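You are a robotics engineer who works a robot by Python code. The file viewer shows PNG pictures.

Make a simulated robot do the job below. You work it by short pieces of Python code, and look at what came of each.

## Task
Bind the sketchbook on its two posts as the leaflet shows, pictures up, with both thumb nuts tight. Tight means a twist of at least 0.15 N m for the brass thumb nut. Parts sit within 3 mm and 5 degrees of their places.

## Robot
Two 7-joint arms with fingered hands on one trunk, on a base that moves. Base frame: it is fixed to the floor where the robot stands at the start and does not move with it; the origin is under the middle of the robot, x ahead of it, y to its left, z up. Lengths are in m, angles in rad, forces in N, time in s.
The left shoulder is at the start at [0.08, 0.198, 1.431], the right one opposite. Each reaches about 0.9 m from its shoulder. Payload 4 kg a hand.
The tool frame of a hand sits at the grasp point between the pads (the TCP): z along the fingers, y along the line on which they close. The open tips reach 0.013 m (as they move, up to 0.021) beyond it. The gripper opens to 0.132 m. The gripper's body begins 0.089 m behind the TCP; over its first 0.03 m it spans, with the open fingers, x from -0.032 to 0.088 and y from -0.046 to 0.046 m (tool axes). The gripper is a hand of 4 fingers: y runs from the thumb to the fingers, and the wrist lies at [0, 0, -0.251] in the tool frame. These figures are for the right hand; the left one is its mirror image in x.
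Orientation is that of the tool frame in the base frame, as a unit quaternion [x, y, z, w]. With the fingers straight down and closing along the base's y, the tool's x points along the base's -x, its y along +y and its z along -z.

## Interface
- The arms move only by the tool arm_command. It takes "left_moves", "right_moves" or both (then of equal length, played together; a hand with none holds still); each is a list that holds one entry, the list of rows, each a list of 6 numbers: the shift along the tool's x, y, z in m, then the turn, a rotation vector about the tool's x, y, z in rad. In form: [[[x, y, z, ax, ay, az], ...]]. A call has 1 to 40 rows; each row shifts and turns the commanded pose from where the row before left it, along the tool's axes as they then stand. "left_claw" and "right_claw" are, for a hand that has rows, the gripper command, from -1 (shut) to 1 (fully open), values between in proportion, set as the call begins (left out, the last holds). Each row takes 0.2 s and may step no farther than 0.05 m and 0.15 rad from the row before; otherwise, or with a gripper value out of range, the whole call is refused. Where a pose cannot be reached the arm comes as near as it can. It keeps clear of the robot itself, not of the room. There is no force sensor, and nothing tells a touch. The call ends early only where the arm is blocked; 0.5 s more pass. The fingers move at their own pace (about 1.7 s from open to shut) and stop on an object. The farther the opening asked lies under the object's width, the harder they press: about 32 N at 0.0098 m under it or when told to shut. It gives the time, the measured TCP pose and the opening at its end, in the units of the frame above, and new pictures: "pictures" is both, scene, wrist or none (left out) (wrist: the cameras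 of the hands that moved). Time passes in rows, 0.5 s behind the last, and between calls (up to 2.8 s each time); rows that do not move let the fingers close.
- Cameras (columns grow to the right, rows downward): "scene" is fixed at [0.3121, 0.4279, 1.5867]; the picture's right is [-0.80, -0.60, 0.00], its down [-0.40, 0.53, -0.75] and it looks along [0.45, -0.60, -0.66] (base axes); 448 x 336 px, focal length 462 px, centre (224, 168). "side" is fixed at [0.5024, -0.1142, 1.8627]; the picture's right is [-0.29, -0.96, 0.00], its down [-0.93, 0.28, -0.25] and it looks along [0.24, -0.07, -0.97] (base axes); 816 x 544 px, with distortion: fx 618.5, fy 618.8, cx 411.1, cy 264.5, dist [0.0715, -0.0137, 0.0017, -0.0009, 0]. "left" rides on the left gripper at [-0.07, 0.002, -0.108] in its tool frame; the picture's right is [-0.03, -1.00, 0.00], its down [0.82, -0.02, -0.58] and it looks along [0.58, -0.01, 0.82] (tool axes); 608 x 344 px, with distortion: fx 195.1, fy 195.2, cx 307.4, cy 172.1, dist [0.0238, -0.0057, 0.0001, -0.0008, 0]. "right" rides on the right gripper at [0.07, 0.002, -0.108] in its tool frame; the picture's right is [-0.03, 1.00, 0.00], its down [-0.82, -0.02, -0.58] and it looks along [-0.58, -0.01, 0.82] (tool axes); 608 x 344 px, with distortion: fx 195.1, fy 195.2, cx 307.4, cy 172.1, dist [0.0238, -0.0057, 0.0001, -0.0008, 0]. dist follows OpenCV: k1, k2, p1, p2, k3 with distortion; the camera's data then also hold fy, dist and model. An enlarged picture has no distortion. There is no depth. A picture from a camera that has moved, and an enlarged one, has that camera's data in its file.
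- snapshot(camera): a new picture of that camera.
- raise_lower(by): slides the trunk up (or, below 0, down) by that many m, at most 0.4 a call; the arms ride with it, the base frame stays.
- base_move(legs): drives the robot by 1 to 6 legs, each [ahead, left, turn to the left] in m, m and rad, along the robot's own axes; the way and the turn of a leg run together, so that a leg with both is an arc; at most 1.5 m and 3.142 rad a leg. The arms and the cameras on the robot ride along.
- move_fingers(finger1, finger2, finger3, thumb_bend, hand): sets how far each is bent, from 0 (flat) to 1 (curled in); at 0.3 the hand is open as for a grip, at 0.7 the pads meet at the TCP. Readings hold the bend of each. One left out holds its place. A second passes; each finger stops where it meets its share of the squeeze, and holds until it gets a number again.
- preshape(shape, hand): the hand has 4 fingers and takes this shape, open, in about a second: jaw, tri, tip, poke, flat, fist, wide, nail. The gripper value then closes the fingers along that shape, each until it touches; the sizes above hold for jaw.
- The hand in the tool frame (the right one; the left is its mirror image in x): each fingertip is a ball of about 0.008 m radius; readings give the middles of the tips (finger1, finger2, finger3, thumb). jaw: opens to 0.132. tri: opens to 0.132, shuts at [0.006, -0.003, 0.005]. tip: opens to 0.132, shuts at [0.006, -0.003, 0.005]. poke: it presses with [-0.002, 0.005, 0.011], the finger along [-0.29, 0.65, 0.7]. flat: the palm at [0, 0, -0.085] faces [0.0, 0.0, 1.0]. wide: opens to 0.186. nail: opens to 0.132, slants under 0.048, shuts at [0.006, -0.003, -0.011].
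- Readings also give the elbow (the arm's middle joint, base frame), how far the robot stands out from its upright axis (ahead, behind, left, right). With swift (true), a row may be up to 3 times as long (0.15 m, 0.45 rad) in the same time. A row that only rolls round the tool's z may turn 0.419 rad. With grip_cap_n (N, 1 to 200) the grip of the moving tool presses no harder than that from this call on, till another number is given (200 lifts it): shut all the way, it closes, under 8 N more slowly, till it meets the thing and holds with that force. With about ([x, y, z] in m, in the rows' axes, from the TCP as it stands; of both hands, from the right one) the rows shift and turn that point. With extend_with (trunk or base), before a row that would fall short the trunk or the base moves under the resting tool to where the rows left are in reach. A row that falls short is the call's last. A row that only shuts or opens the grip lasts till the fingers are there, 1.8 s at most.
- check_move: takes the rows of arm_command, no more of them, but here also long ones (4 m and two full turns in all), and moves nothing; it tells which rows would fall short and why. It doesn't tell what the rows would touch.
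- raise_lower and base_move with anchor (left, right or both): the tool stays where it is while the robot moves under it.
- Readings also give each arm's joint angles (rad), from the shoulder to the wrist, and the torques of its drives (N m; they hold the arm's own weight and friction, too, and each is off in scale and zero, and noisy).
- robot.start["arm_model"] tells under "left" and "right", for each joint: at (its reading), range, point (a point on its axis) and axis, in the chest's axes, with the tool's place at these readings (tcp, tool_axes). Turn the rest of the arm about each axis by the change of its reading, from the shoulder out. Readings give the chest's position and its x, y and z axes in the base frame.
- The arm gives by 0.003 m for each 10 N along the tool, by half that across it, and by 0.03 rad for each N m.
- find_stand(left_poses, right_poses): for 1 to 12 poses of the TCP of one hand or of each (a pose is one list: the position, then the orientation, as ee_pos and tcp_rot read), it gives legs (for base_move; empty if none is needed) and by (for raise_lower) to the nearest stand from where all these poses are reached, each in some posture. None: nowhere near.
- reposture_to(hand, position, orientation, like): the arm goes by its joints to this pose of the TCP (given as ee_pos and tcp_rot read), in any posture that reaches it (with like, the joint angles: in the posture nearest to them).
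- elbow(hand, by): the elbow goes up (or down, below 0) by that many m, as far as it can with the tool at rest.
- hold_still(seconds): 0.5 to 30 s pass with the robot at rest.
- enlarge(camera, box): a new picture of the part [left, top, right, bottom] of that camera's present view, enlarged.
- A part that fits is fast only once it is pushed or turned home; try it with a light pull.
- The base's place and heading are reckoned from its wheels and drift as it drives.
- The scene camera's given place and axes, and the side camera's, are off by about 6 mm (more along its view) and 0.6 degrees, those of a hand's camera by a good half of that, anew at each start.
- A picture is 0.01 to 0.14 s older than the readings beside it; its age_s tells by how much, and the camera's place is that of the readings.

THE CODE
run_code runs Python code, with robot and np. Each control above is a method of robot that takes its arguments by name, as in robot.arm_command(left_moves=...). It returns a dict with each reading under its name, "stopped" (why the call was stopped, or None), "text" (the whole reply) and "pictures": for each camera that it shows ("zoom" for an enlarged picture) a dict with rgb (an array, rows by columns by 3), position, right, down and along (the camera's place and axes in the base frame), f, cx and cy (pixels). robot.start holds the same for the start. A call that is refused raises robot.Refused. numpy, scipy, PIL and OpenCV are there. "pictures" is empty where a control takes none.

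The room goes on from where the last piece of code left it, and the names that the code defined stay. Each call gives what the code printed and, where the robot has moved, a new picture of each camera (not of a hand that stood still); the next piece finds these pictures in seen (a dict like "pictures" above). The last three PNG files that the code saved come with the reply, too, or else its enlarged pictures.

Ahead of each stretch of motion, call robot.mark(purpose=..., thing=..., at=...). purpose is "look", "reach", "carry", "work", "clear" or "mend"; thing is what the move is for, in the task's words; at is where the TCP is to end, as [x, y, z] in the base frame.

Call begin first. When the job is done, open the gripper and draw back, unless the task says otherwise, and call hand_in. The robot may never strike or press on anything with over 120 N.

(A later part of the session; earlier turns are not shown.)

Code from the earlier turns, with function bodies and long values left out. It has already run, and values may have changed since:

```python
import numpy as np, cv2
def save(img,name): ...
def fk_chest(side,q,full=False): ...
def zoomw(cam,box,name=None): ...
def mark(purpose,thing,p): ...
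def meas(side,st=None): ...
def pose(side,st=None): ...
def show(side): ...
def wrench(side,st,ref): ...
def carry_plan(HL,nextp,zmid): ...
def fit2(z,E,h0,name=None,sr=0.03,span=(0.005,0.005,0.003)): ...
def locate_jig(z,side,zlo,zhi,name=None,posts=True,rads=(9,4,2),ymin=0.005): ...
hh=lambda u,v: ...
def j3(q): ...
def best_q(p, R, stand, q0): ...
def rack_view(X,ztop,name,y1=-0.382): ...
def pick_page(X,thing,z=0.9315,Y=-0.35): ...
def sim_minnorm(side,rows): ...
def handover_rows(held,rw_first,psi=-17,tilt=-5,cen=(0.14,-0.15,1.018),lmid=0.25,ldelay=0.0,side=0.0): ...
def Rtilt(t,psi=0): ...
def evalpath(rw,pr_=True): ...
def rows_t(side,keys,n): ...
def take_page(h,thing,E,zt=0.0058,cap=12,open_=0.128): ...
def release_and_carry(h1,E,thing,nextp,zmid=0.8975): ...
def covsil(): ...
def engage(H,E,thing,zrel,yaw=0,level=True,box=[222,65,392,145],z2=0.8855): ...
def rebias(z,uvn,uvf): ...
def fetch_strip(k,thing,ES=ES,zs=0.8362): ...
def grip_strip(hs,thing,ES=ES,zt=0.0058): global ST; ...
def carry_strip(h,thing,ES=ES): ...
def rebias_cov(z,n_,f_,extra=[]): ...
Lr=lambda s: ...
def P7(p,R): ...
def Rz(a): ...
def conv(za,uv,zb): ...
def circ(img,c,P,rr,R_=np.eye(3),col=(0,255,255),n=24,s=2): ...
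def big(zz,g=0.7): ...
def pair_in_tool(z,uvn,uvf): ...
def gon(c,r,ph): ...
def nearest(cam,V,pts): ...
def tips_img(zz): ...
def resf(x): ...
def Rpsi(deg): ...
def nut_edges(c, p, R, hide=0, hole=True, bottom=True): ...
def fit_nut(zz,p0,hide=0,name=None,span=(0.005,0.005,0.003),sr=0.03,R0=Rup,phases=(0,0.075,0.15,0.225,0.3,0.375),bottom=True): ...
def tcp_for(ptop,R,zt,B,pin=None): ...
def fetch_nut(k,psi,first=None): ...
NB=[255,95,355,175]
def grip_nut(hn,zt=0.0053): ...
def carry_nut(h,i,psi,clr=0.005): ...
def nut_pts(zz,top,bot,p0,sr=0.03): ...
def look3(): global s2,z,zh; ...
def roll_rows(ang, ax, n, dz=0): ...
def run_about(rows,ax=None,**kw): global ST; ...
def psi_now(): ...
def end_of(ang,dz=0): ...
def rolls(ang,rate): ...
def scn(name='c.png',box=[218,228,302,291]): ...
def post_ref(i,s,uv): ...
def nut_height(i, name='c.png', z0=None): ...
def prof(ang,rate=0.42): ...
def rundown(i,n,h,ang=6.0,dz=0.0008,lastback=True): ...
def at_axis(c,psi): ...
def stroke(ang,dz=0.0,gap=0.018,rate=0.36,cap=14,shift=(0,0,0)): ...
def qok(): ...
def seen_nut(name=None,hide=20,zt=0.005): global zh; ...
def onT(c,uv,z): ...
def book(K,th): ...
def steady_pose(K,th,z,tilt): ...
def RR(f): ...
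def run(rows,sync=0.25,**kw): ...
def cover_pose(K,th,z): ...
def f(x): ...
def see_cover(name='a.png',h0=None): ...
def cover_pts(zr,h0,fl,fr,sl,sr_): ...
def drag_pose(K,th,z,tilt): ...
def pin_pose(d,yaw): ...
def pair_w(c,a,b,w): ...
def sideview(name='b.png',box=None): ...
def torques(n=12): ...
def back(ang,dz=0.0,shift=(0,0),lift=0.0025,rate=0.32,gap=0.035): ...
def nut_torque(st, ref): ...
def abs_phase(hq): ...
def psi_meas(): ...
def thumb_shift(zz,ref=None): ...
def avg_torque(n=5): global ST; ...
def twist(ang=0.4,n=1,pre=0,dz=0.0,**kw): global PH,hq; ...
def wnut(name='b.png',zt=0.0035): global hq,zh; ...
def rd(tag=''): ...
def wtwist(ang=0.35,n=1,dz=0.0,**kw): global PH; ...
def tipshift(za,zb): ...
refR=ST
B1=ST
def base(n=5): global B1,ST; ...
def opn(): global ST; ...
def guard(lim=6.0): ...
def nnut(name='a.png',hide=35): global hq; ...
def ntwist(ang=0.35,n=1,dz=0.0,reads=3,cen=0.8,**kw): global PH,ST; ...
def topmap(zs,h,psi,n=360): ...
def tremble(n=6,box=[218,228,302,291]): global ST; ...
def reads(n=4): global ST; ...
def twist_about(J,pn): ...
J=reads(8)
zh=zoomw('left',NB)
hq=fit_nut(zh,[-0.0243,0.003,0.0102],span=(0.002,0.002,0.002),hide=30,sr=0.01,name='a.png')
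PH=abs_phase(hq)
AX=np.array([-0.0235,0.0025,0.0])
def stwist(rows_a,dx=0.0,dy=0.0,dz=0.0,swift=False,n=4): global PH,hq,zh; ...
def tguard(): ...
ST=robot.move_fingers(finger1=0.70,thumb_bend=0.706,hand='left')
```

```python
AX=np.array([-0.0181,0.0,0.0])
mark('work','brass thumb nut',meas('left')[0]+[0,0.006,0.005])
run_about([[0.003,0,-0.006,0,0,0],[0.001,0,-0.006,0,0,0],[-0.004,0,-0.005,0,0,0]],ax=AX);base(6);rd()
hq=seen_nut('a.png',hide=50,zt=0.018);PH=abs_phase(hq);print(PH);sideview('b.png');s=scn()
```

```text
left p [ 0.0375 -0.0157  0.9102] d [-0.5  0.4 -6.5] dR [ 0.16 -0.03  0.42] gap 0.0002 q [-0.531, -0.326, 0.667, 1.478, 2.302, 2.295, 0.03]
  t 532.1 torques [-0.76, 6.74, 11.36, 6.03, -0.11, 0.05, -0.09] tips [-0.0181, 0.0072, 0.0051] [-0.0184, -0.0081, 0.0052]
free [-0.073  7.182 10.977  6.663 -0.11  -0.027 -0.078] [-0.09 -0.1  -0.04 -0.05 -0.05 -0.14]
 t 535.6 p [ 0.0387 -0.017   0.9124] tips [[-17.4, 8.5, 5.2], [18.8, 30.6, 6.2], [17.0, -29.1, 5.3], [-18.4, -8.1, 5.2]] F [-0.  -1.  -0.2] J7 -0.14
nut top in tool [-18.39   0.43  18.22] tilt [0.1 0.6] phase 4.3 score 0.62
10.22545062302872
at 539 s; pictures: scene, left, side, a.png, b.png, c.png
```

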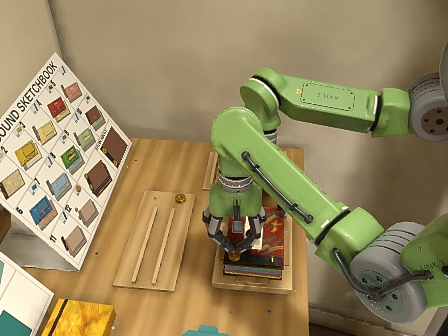

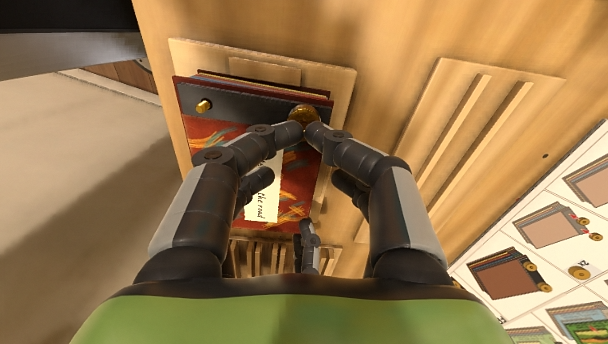

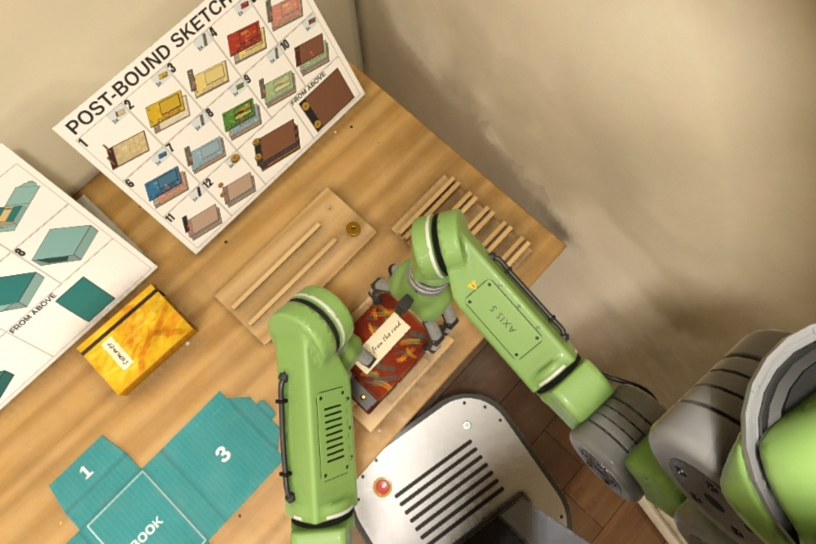

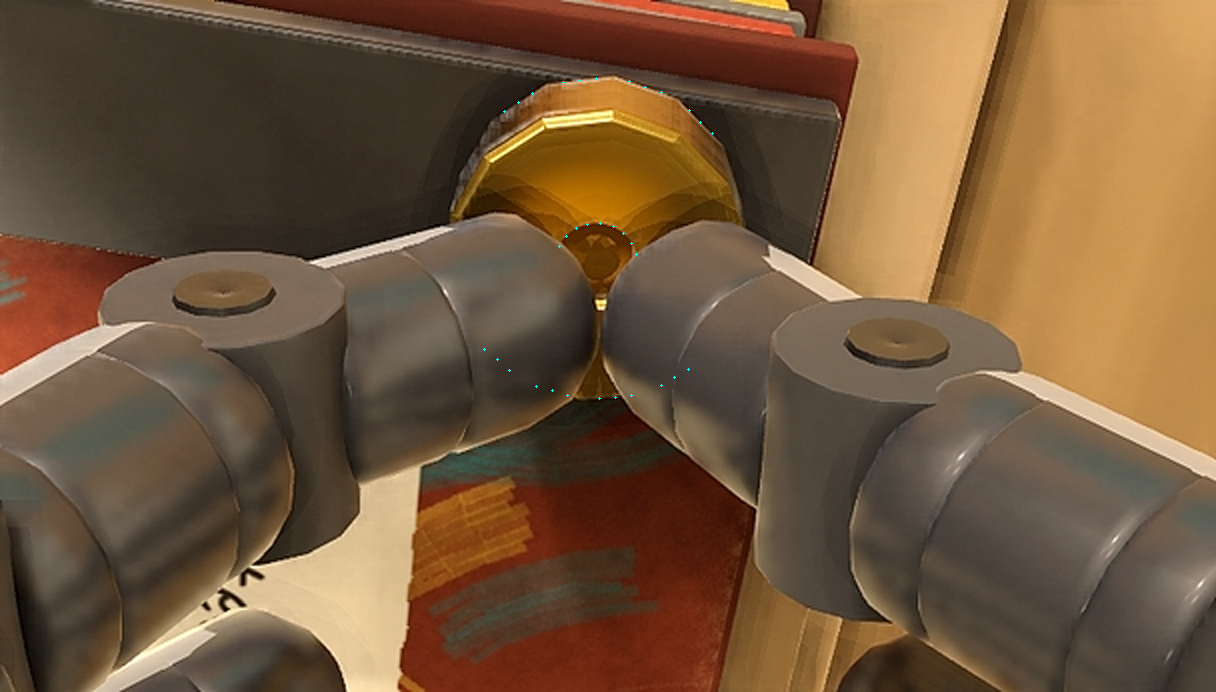

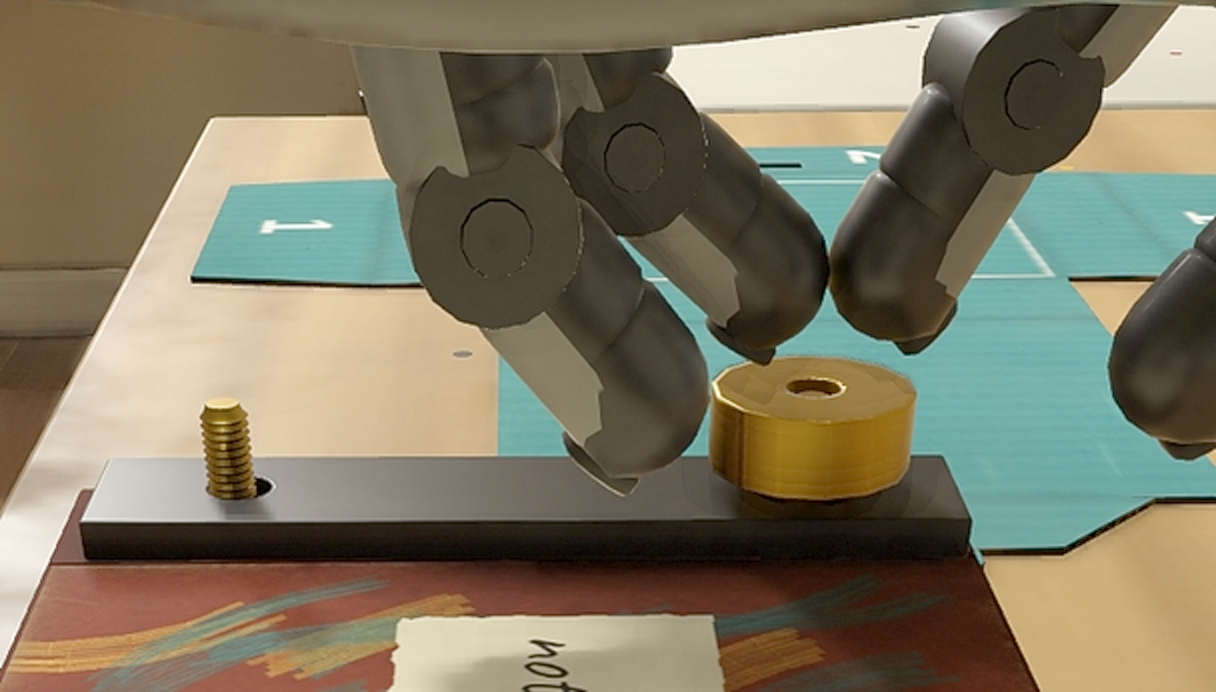

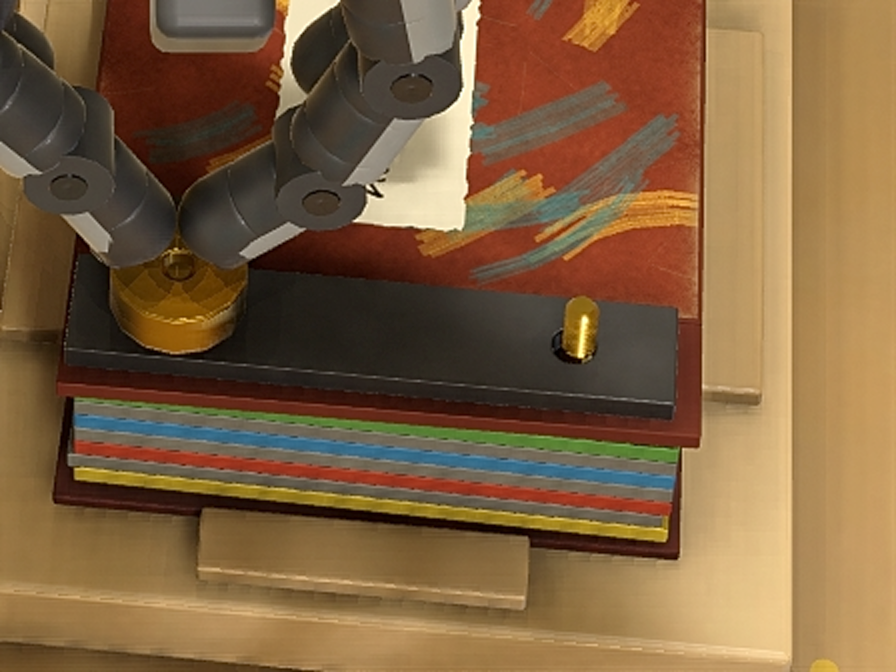

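```python
def press(mm,free=0.0,ang=None,swift=False):
    # free: way to the touch; mm: the arm's give beyond it; ang: twist per row
    R=pose('left')[1];rows=[]
    if free: rows.append([0,0,free/1000,0,0,0])
    n=len(ang) if ang else max(1,int(np.ceil(abs(mm)/5)))
    for k in range(n):
        d=R.T@np.array([-0.26,0.25,-1.0])*mm/1000/n;a=ang[k] if ang else 0.0
        rows.append([float(v) for v in d]+[0,0,a]);R=R@Rz(a)
    run_about(rows,ax=AX,**({'swift':True} if swift else {}));rd()
def look(zt=0.0135):
    global zh,hq,PH
    zh=zoomw('left',NB);hq=fit_nut(zh,[-0.0183,0,zt],span=(0.004,0.004,0.003),hide=60,sr=0.01,name='a.png');ph=abs_phase(hq);print('psi %.0f phase %.1f'%(psi_now(),ph));PH=ph
mark('work','brass thumb nut',meas('left')[0]-[0,0,0.005])
press(10,3.5)
if tguard(): J=reads(3)
look();print(twist_about(J,hq[0]));sideview('b.png')
```

```text
left p [ 0.0354 -0.0161  0.9061] d [-0.  -2.5  2.9] dR [ 0.22 -0.54  0.31] gap 0.0003 q [-0.538, -0.326, 0.649, 1.482, 2.313, 2.265, 0.052]
  t 540.8 torques [-0.47, 1.28, 3.93, 1.41, 0.51, 0.25, -0.03] tips [-0.0174, 0.0085, 0.0052] [-0.0177, -0.0068, 0.0051]
 t 540.8 p [ 0.0354 -0.0161  0.9061] tips [[-17.4, 8.5, 5.2], [18.8, 30.6, 6.2], [17.0, -29.1, 5.3], [-17.7, -6.8, 5.1]] F [ 1.   1.2 17.7] J7 -0.03
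 t 542.2 p [ 0.0354 -0.0158  0.9063] tips [[-17.4, 8.5, 5.2], [18.8, 30.6, 6.2], [17.0, -29.1, 5.3], [-18.2, -8.2, 5.7]] F [ 0.5  2.4 19.8] J7 -0.05
   J7 [-0.03 -0.06 -0.05] mean Fx 2.9 Fy 1.1 twist -0.011 (drive 7 alone -0.032)
nut top in tool [-14.28  -0.87  13.75] tilt [0.1 0.5] phase 4.9 score 0.61
psi 97 phase 10.8
on nut: F [ 1.7  1.  19.7] twist -0.019
at 545 s; pictures: scene, left, side, a.png, b.png
```

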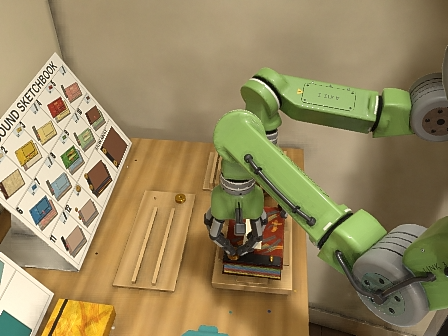

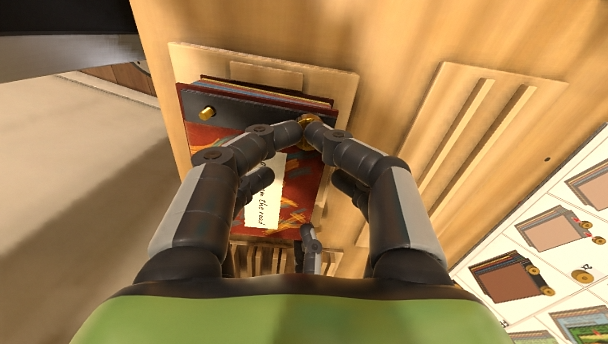

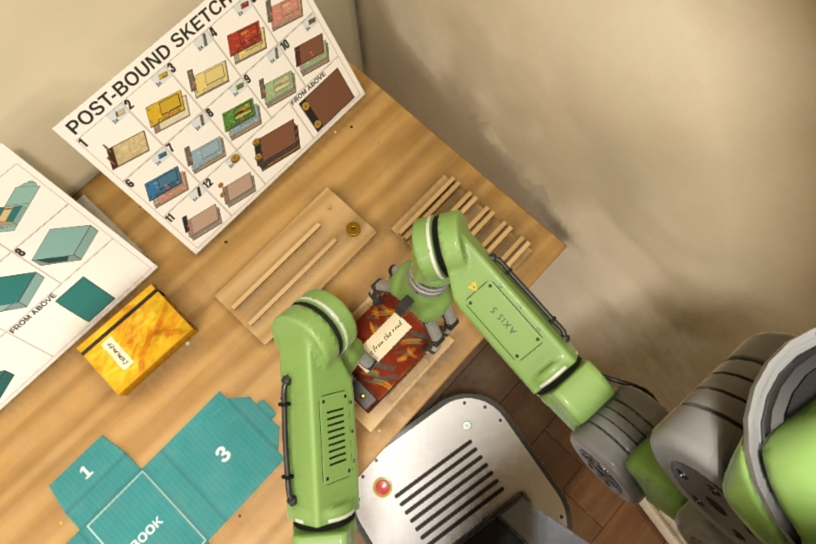

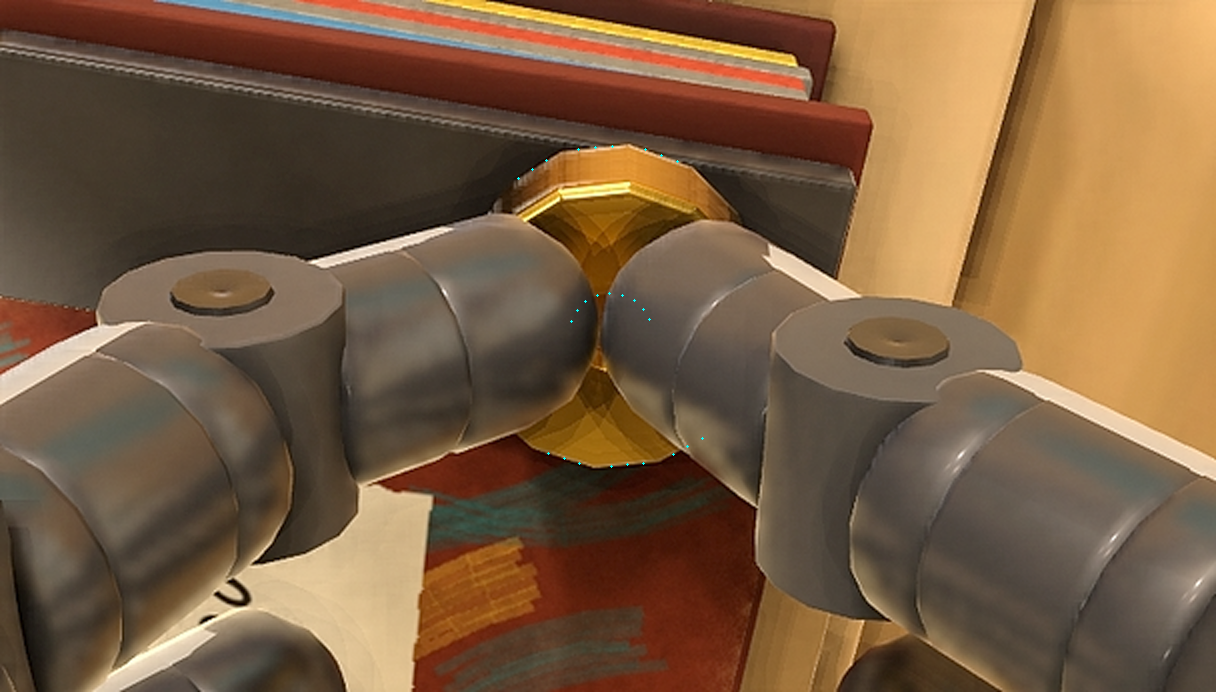

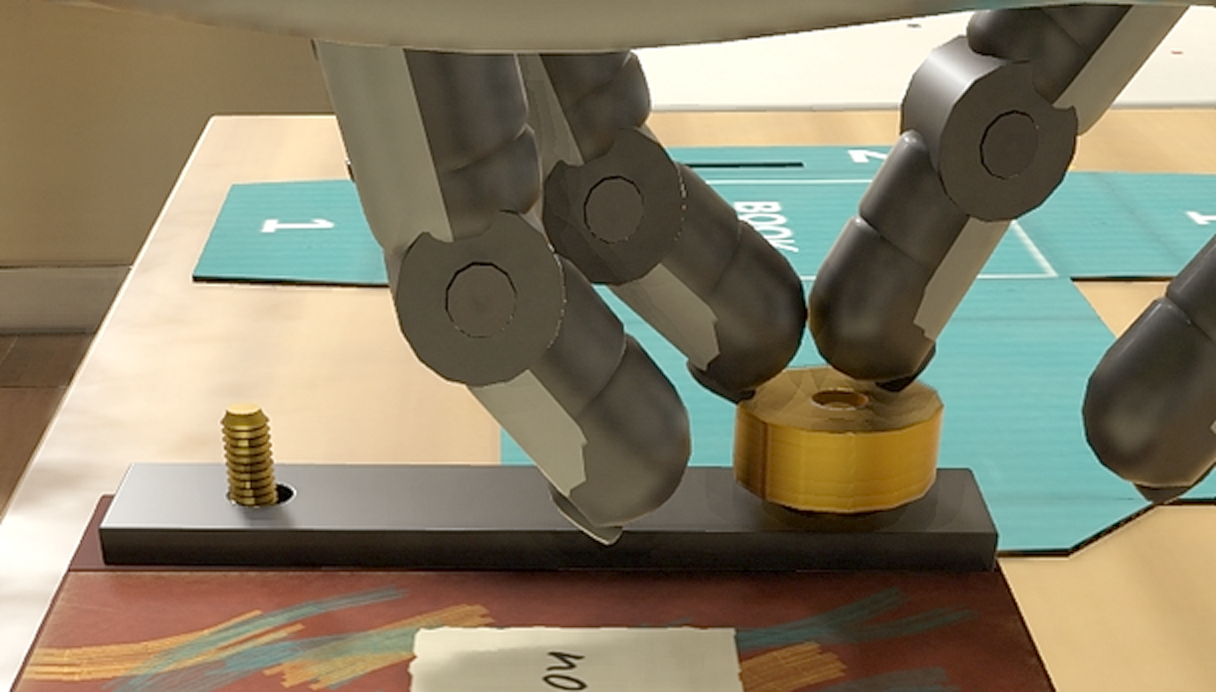

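```python
ST=robot.hold_still(seconds=0.5);rd();sideview('b.png');look();s=scn();show('right');print(wrench('right',ST,refR).round(1))
```

```text
t 548.9 p [ 0.0354 -0.0154  0.9058] tips [[-17.4, 8.5, 5.2], [18.8, 30.6, 6.2], [17.0, -29.1, 5.3], [-18.2, -8.2, 5.7]] F [-0.5  2.8 18.7] J7 -0.04
nut top in tool [-22.53  -0.42  13.69] tilt [-0.1 -2.3] phase 21.5 score 0.34
psi 97 phase 1.7
right p [-0.0011 -0.14    0.8802] d [1.2 0.2 4.2] dR [ 0.11 -0.13 -0.46] gap 0.0887 q [-0.113, -0.564, 0.848, 1.365, 2.693, 2.063, -0.778]
[3.  1.  4.5]
at 552 s; pictures: scene, side, b.png, a.png, c.png
```

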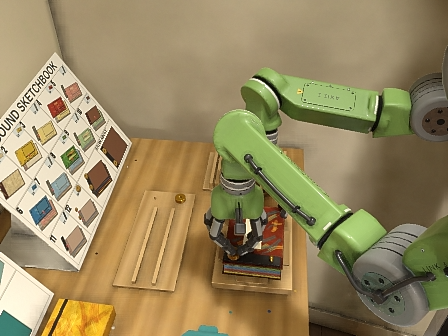

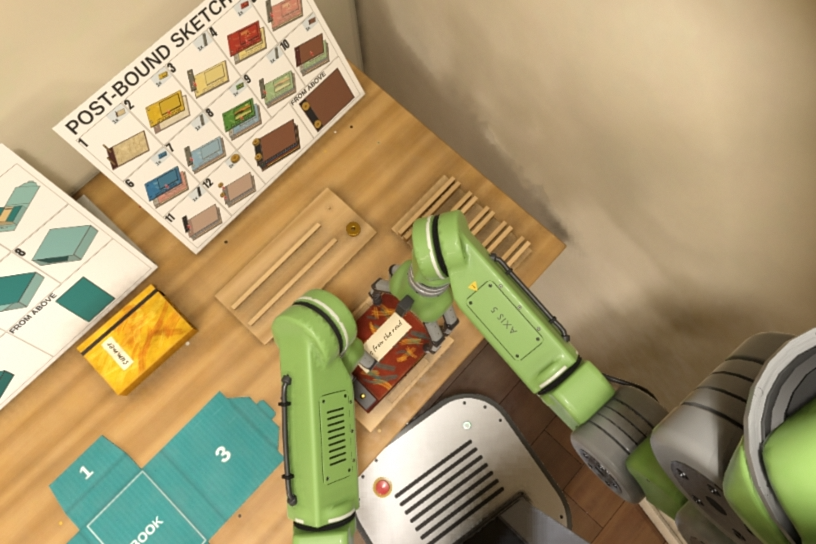

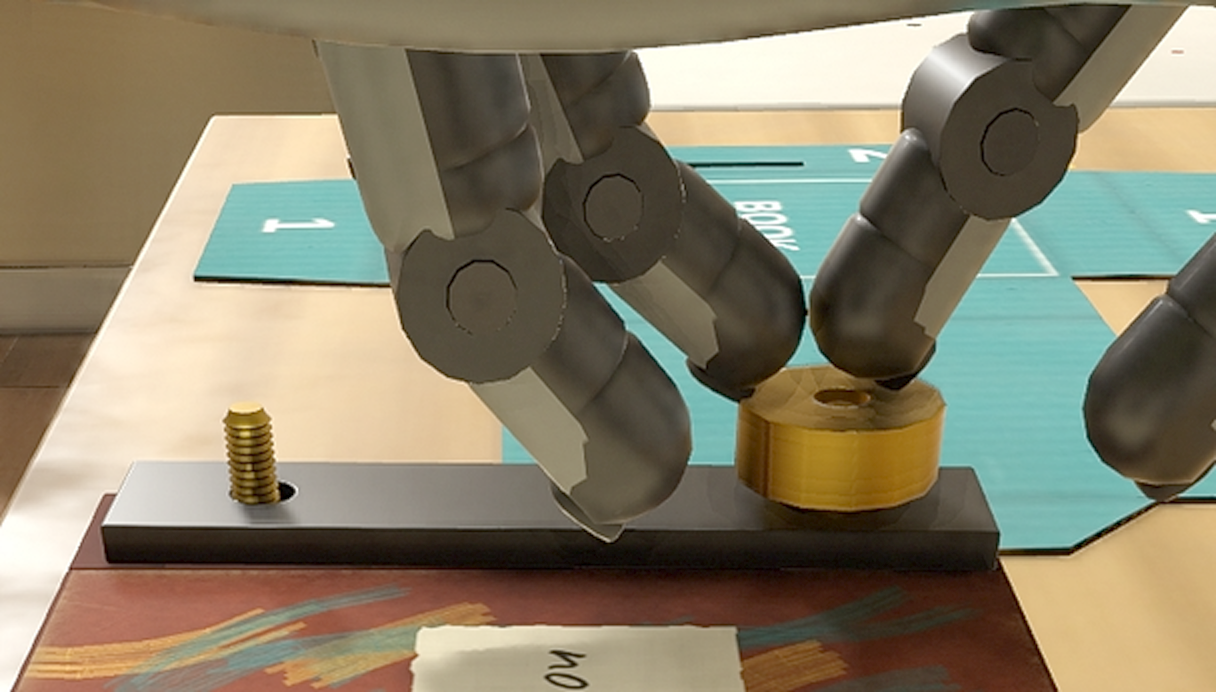

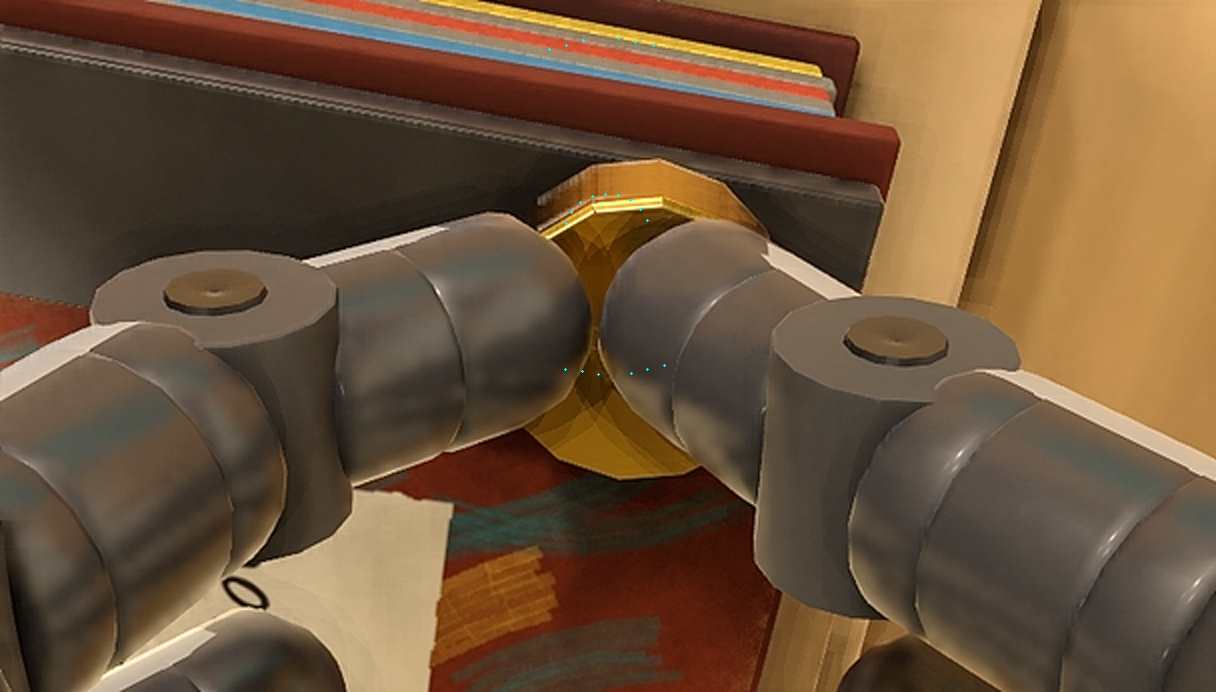

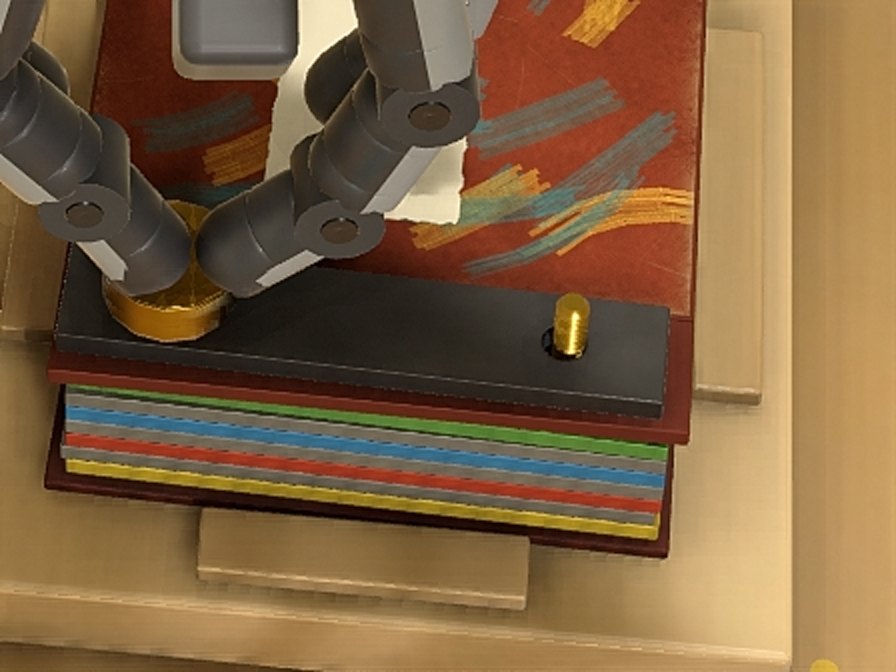

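```python
def press(mm,free=0.0,ang=None,swift=False,pre=()):
    R=pose('left')[1];rows=[list(r) for r in pre]
    if free: rows.append([0,0,free/1000,0,0,0])
    n=len(ang) if ang else max(1,int(np.ceil(abs(mm)/5)))
    for k in range(n):
        d=R.T@np.array([0.0,0.12,-1.0])*mm/1000/n;a=ang[k] if ang else 0.0
        rows.append([float(v) for v in d]+[0,0,a]);R=R@Rz(a)
    run_about(rows,ax=AX,**({'swift':True} if swift else {}));rd()
mark('work','brass thumb nut',end_of(1.3)-[0,0,-0.003])
press(6,ang=[0.42,0.44,0.44],swift=True,pre=[[0.0024,-0.0017,0,0,0,0]]*2)
J=[ST['left_joint torques']];print('first',twist_about(J,[-0.018,0,0.013]))
for k in range(3):
    ST=robot.hold_still(seconds=0.5);J.append(ST['left_joint torques']);print(twist_about(J[-1],[-0.018,0,0.013]),J[-1][6])
rd();zp=zoomw('left',NB);save(big(zp,0.85),'c.png');zsv=sideview('b.png')
run_about([[0,0,-0.007,0,0,0]]*3,ax=AX);base(4);look(0.018)
```

```text
left p [ 0.0204 -0.0068  0.9026] d [-0.1 -0.8  5.4] dR [ 0.49 -1.18  0.75] gap 0.002 q [-0.559, -0.457, 0.792, 1.429, 2.353, 2.187, -1.169]
  t 554.4 torques [-1.03, -0.21, 2.06, -0.89, 1.14, 0.15, -0.29] tips [-0.0184, 0.0067, 0.0028] [-0.0191, -0.0105, 0.005]
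 t 554.4 p [ 0.0204 -0.0068  0.9026] tips [[-18.4, 6.7, 2.8], [18.3, 29.3, 5.8], [17.0, -29.1, 5.3], [-19.1, -10.5, 5.0]] F [ 1.1  3.6 24.9] J7 -0.29
first on nut: F [ 1.4 -4.3 26.7] twist 0.134
on nut: F [ 1.6 -4.7 28.1] twist 0.088 -0.25
on nut: F [ 1.6 -4.9 28. ] twist 0.064 -0.23
on nut: F [ 1.3 -4.5 28.6] twist 0.101 -0.26
 t 556.5 p [ 0.0216 -0.0092  0.9044] tips [[-17.8, 6.9, 3.6], [18.3, 29.3, 5.8], [17.0, -29.1, 5.3], [-19.3, -9.4, 6.0]] F [ 1.1  3.2 26.7] J7 -0.26
left p [ 0.02   -0.0066  0.9136] d [-0.5 -0.5 -4.6] dR [ 0.11 -0.01  0.34] gap 0.0007 q [-0.545, -0.475, 0.833, 1.433, 2.332, 2.248, -1.225]
  t 559.8 torques [0.87, 6.37, 11.14, 6.21, -0.01, -0.03, -0.14] tips [-0.0174, 0.0076, 0.0062] [-0.0176, -0.0068, 0.0051]
free [ 0.3    6.265 10.91   6.498 -0.055 -0.058 -0.065] [-0.14  0.   -0.09 -0.03]
nut top in tool [-16.63   0.55  19.54] tilt [-0.1  0.3] phase 6.9 score 0.77
psi 22 phase 10.1
at 562 s; pictures: scene, left, side, c.png, b.png, a.png
```

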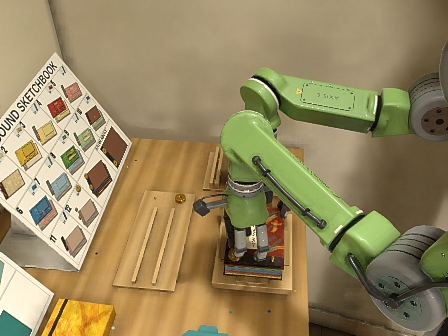

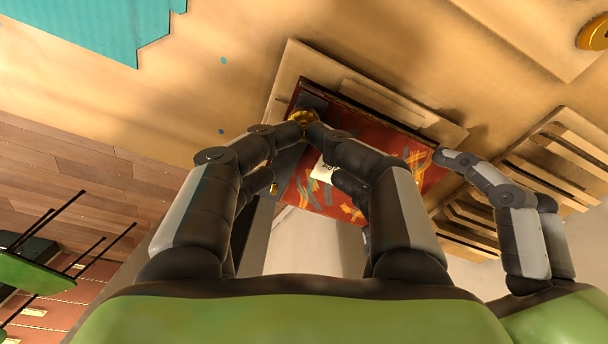

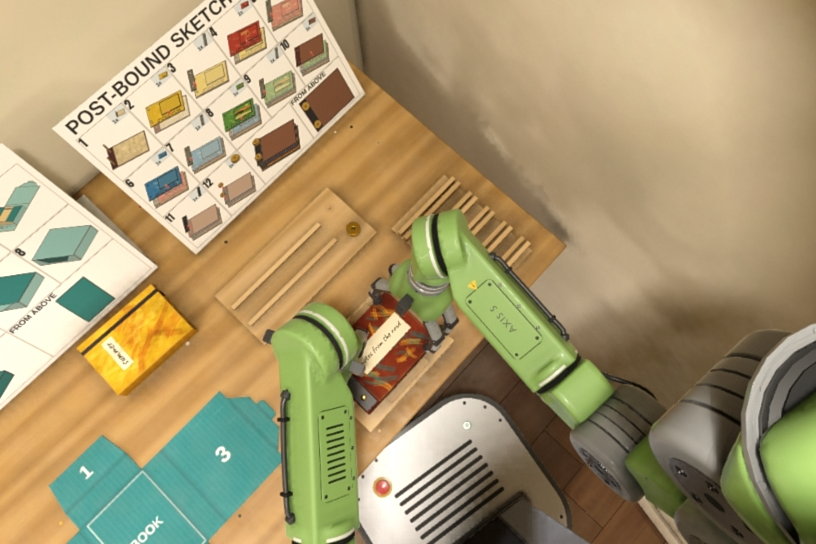

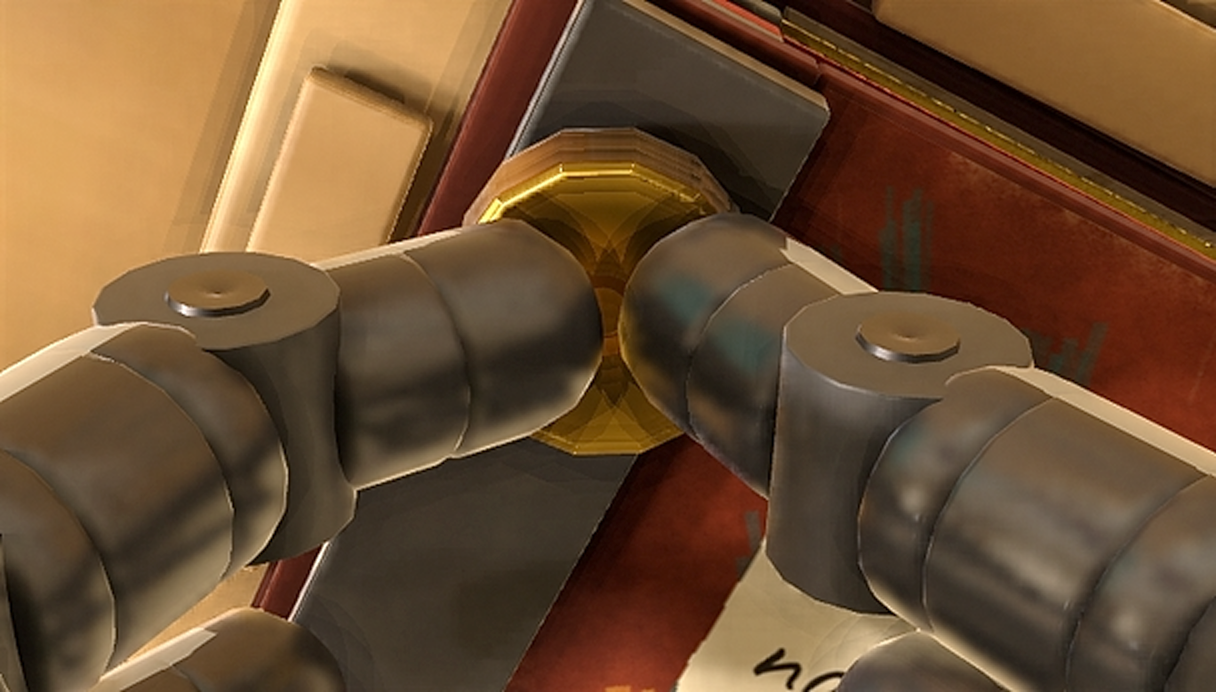

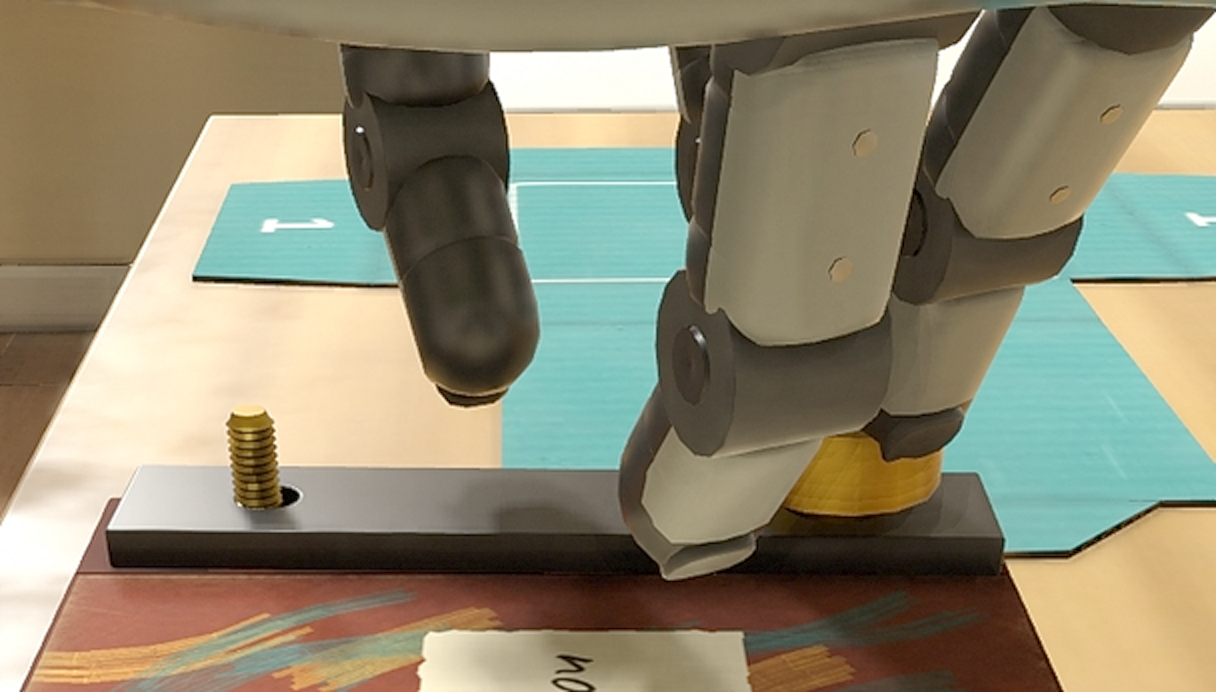

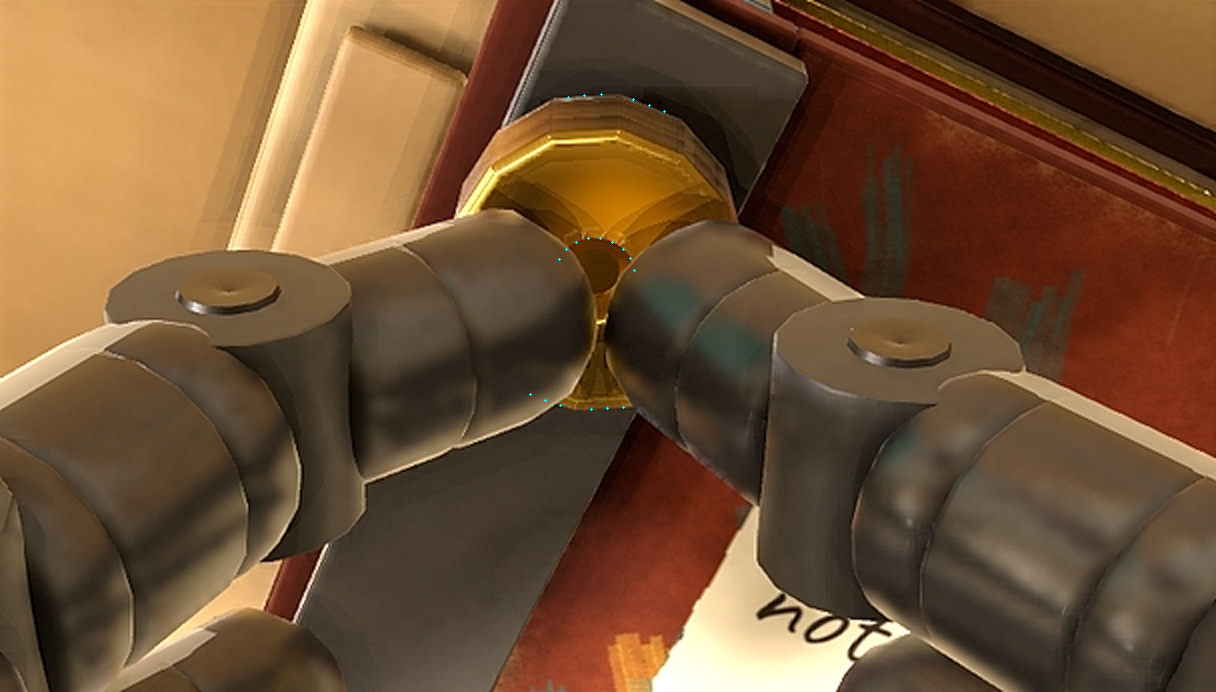

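```python
def hard_twist(h,mm=30,a=(0.07,0.07,0.05),nread=3):
    global ST
    d=h[0]-np.array([AX[0],AX[1],0.0147]);R=pose('left')[1];dn=R.T@np.array([0.0,0.12,-1.0])/1000
    pre=[[float(d[0]),float(d[1]),float(d[2]),0,0,0]]+[[*[float(v) for v in dn*(mm-6)/3],0,0,0]]*3
    mark('work','brass thumb nut',meas('left')[0]-[0,0,d[2]+0.003])
    press(6,ang=list(a),pre=pre)
    J=[ST['left_joint torques']];print('first',twist_about(J,[-0.018,0,0.012]),J[-1][6])
    for k in range(nread-1):
        f=np.array(ST['left_fingertips'])
        if f[0][1]-f[3][1]>0.023: print('tips spread');break
        ST=robot.hold_still(seconds=0.5);J.append(ST['left_joint torques']);print(twist_about(J[-1],[-0.018,0,0.012]),J[-1][6])
    rd();zp=zoomw('left',NB);print('mean',twist_about(J,[-0.018,0,0.012]))
    R=pose('left')[1];up=-(R.T@np.array([0.0,0.12,-1.0]))*mm/1000/3
    run_about([[*[float(v) for v in up],0,0,0]]*3+[[0,0,-0.005,0,0,0]],ax=AX);save(big(zp,0.85),'c.png');return J
J=hard_twist(hq);Bp=B1;base(4);look(0.019);sideview('b.png')
```

```text
left p [ 0.0222 -0.0046  0.8997] d [ 4.2 -5.4 16.3] dR [-0.27 -2.98  0.75] gap 0.0 q [-0.552, -0.483, 0.791, 1.445, 2.381, 2.126, -1.33]
  t 564.8 torques [0.89, -10.33, -10.0, -9.13, 0.44, 1.49, -0.18] tips [-0.0179, 0.0045, 0.0007] [-0.0193, -0.0086, 0.0032]
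 t 564.8 p [ 0.0222 -0.0046  0.8997] tips [[-17.9, 4.5, 0.7], [18.3, 29.3, 5.8], [17.0, -29.1, 5.3], [-19.3, -8.6, 3.2]] F [ 1.8 -2.3 47.9] J7 -0.18
first on nut: F [ 2.8  5.3 44.7] twist 0.211 -0.18
on nut: F [ 1.5  5.3 43.9] twist -0.010 0.04
on nut: F [ 4.3  0.1 34. ] twist -0.023 -0.04
 t 566.2 p [ 0.022  -0.0031  0.8968] tips [[-17.1, 0.0, -2.7], [18.3, 29.3, 5.8], [17.0, -29.1, 5.3], [-19.4, -12.6, 6.4]] F [ 4.4  1.3 34.7] J7 -0.04
mean on nut: F [ 2.9  3.5 40.8] twist 0.059
left p [ 0.0178 -0.0025  0.9134] d [-0.2  0.3 -5. ] dR [-0.    0.    0.35] gap 0.0011 q [-0.539, -0.506, 0.853, 1.44, 2.34, 2.238, -1.414]
  t 568.1 torques [-0.03, 6.11, 10.96, 6.54, -0.08, -0.06, -0.04] tips [-0.018, 0.0075, 0.0048] [-0.0185, -0.008, 0.0054]
free [-0.035  5.795 10.955  6.812 -0.082 -0.06  -0.073] [-0.04 -0.1  -0.05 -0.1 ]
nut top in tool [-16.36  -0.69  23.81] tilt [-0.1 -1.7] phase 21.5 score 0.77
psi 11 phase 9.9
at 574 s; pictures: scene, left, side, c.png, a.png, b.png
```

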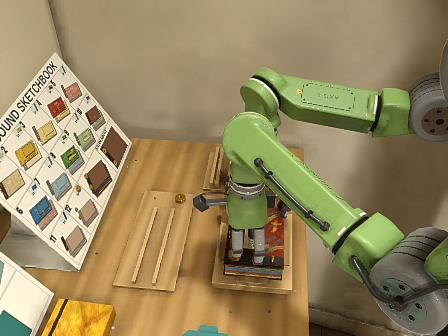

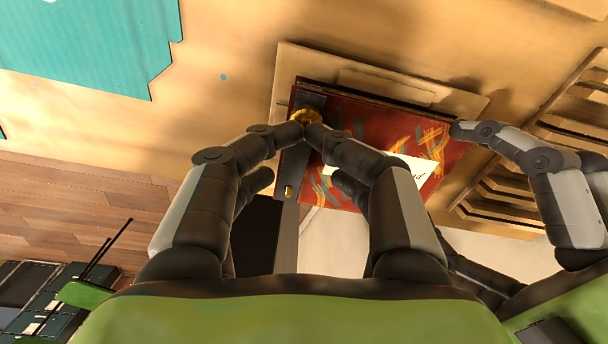

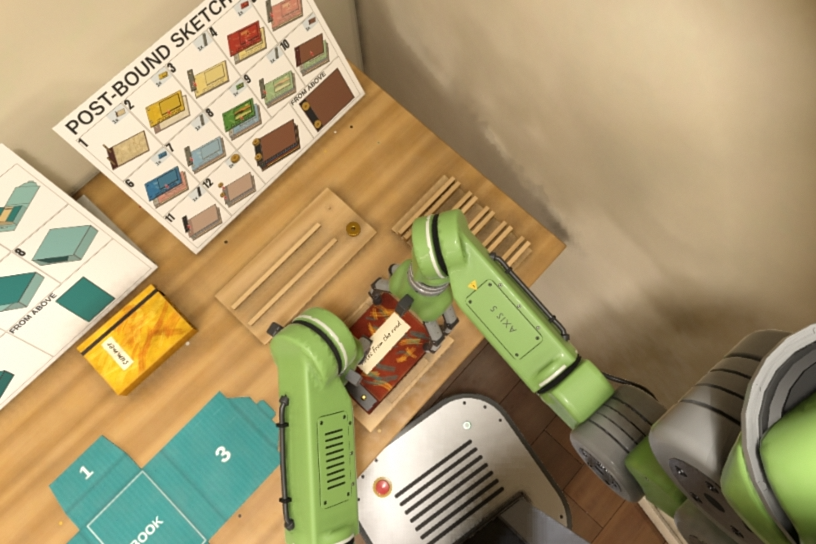

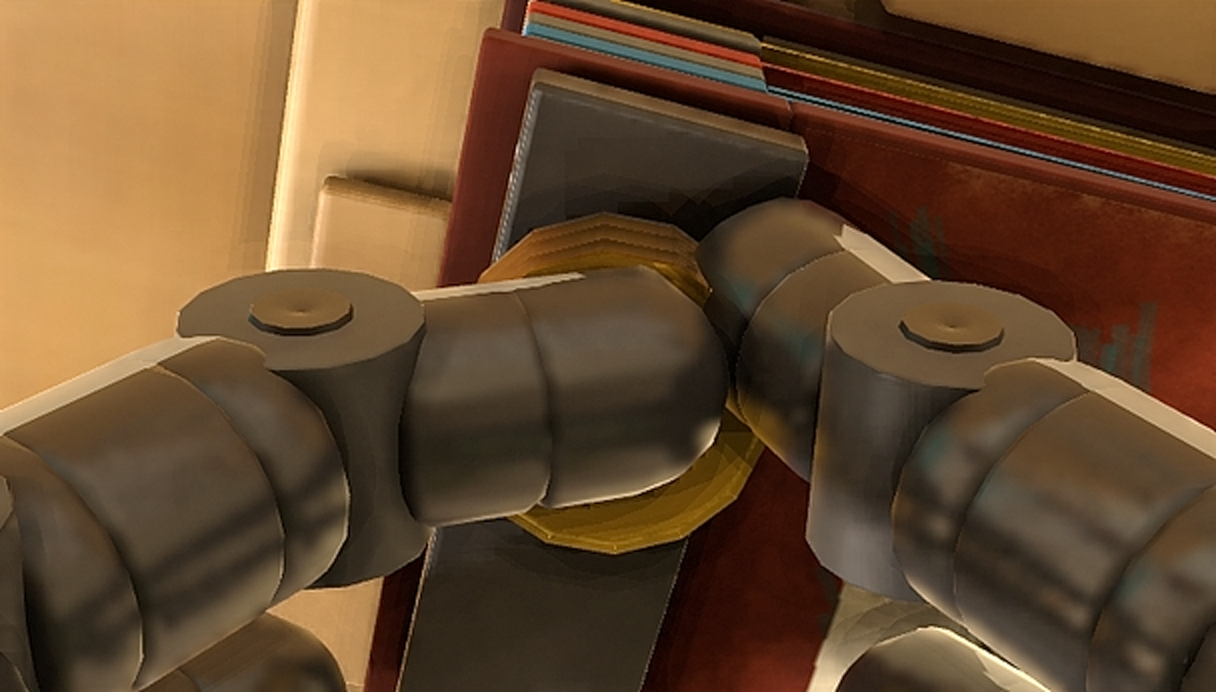

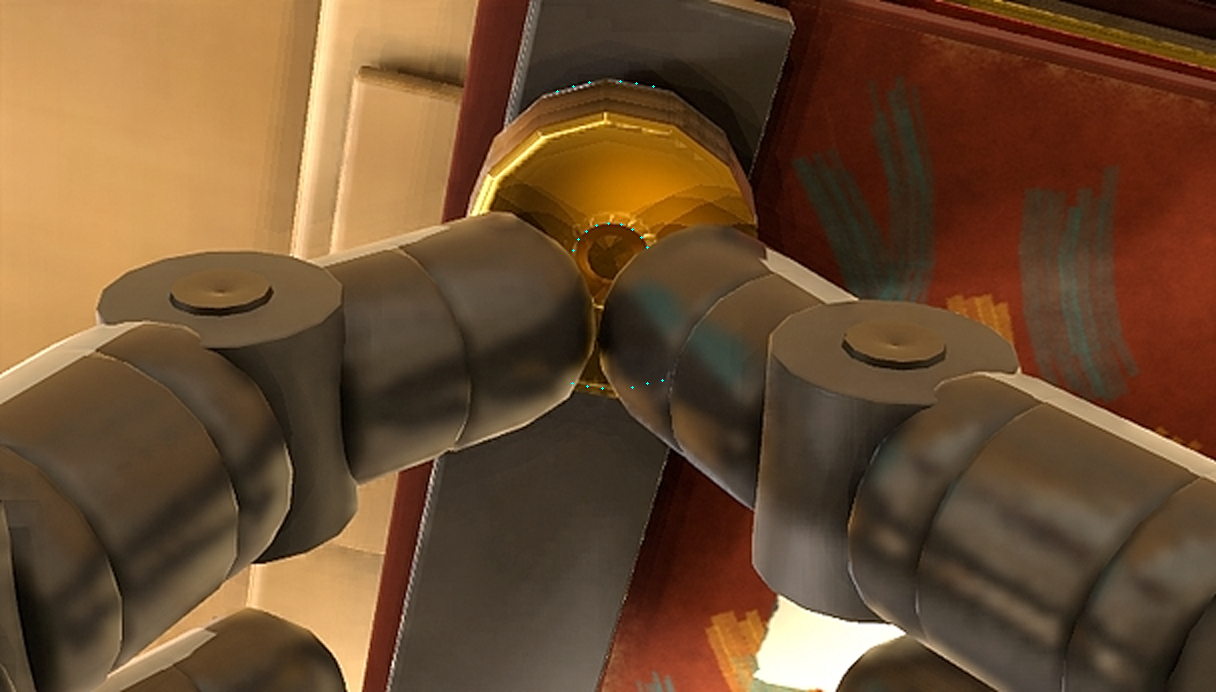

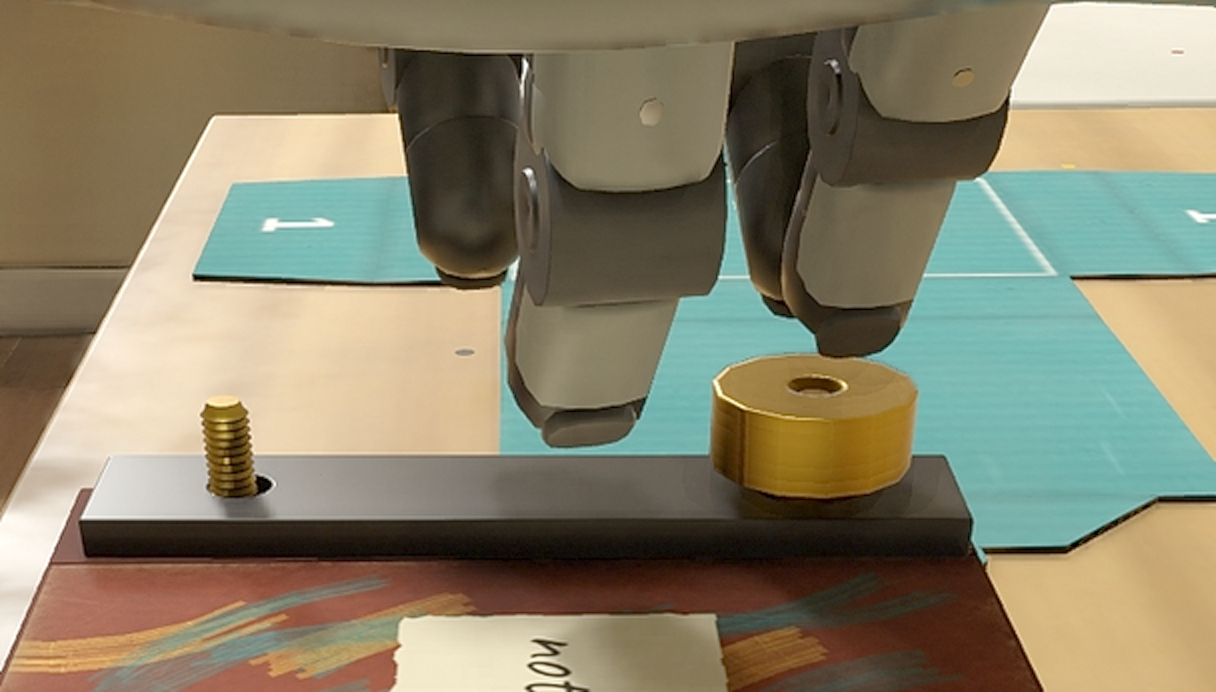

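```python
ang=-np.radians(100-psi_now());A=prof(ang,0.36);d=hq[0]-np.array([-0.0181,0.0,0])
mark('work','brass thumb nut',end_of(ang,0.012))
rows=[[0,0,0.005/len(A),0,0,float(a)] for a in A];rows[0][0]+=float(d[0])*0.8;rows[0][1]+=float(d[1])*0.8
run_about(rows,ax=AX,swift=True)
ST=robot.move_fingers(finger1=0.680,thumb_bend=0.681,hand='left');base(6);rd();look(0.018);sideview('b.png')
```

```text
left p [ 0.0389 -0.018   0.908 ] d [ 1.4 -0.1 -5.4] dR [0.22 0.29 0.16] gap 0.001 q [-0.531, -0.293, 0.616, 1.496, 2.299, 2.304, 0.082]
  t 575.8 torques [0.47, 7.72, 10.94, 6.98, -0.02, -0.06, -0.1] tips [-0.018, 0.0075, 0.0048] [-0.0185, -0.008, 0.0054]
free [ 0.073  7.383 10.802  6.773 -0.085 -0.025 -0.073] [-0.05 -0.09 -0.08 -0.07 -0.06 -0.09]
 t 580.7 p [ 0.0401 -0.0178  0.9081] tips [[-18.8, 11.0, 4.9], [18.3, 29.3, 5.8], [17.0, -29.1, 5.3], [-17.8, -11.5, 5.1]] F [ 0.5 -0.5 -0.3] J7 -0.09
nut top in tool [-19.52   0.32  15.15] tilt [0.  0.3] phase 8.5 score 0.81
psi 100 phase 11.2
at 583 s; pictures: scene, left, side, a.png, b.png
```

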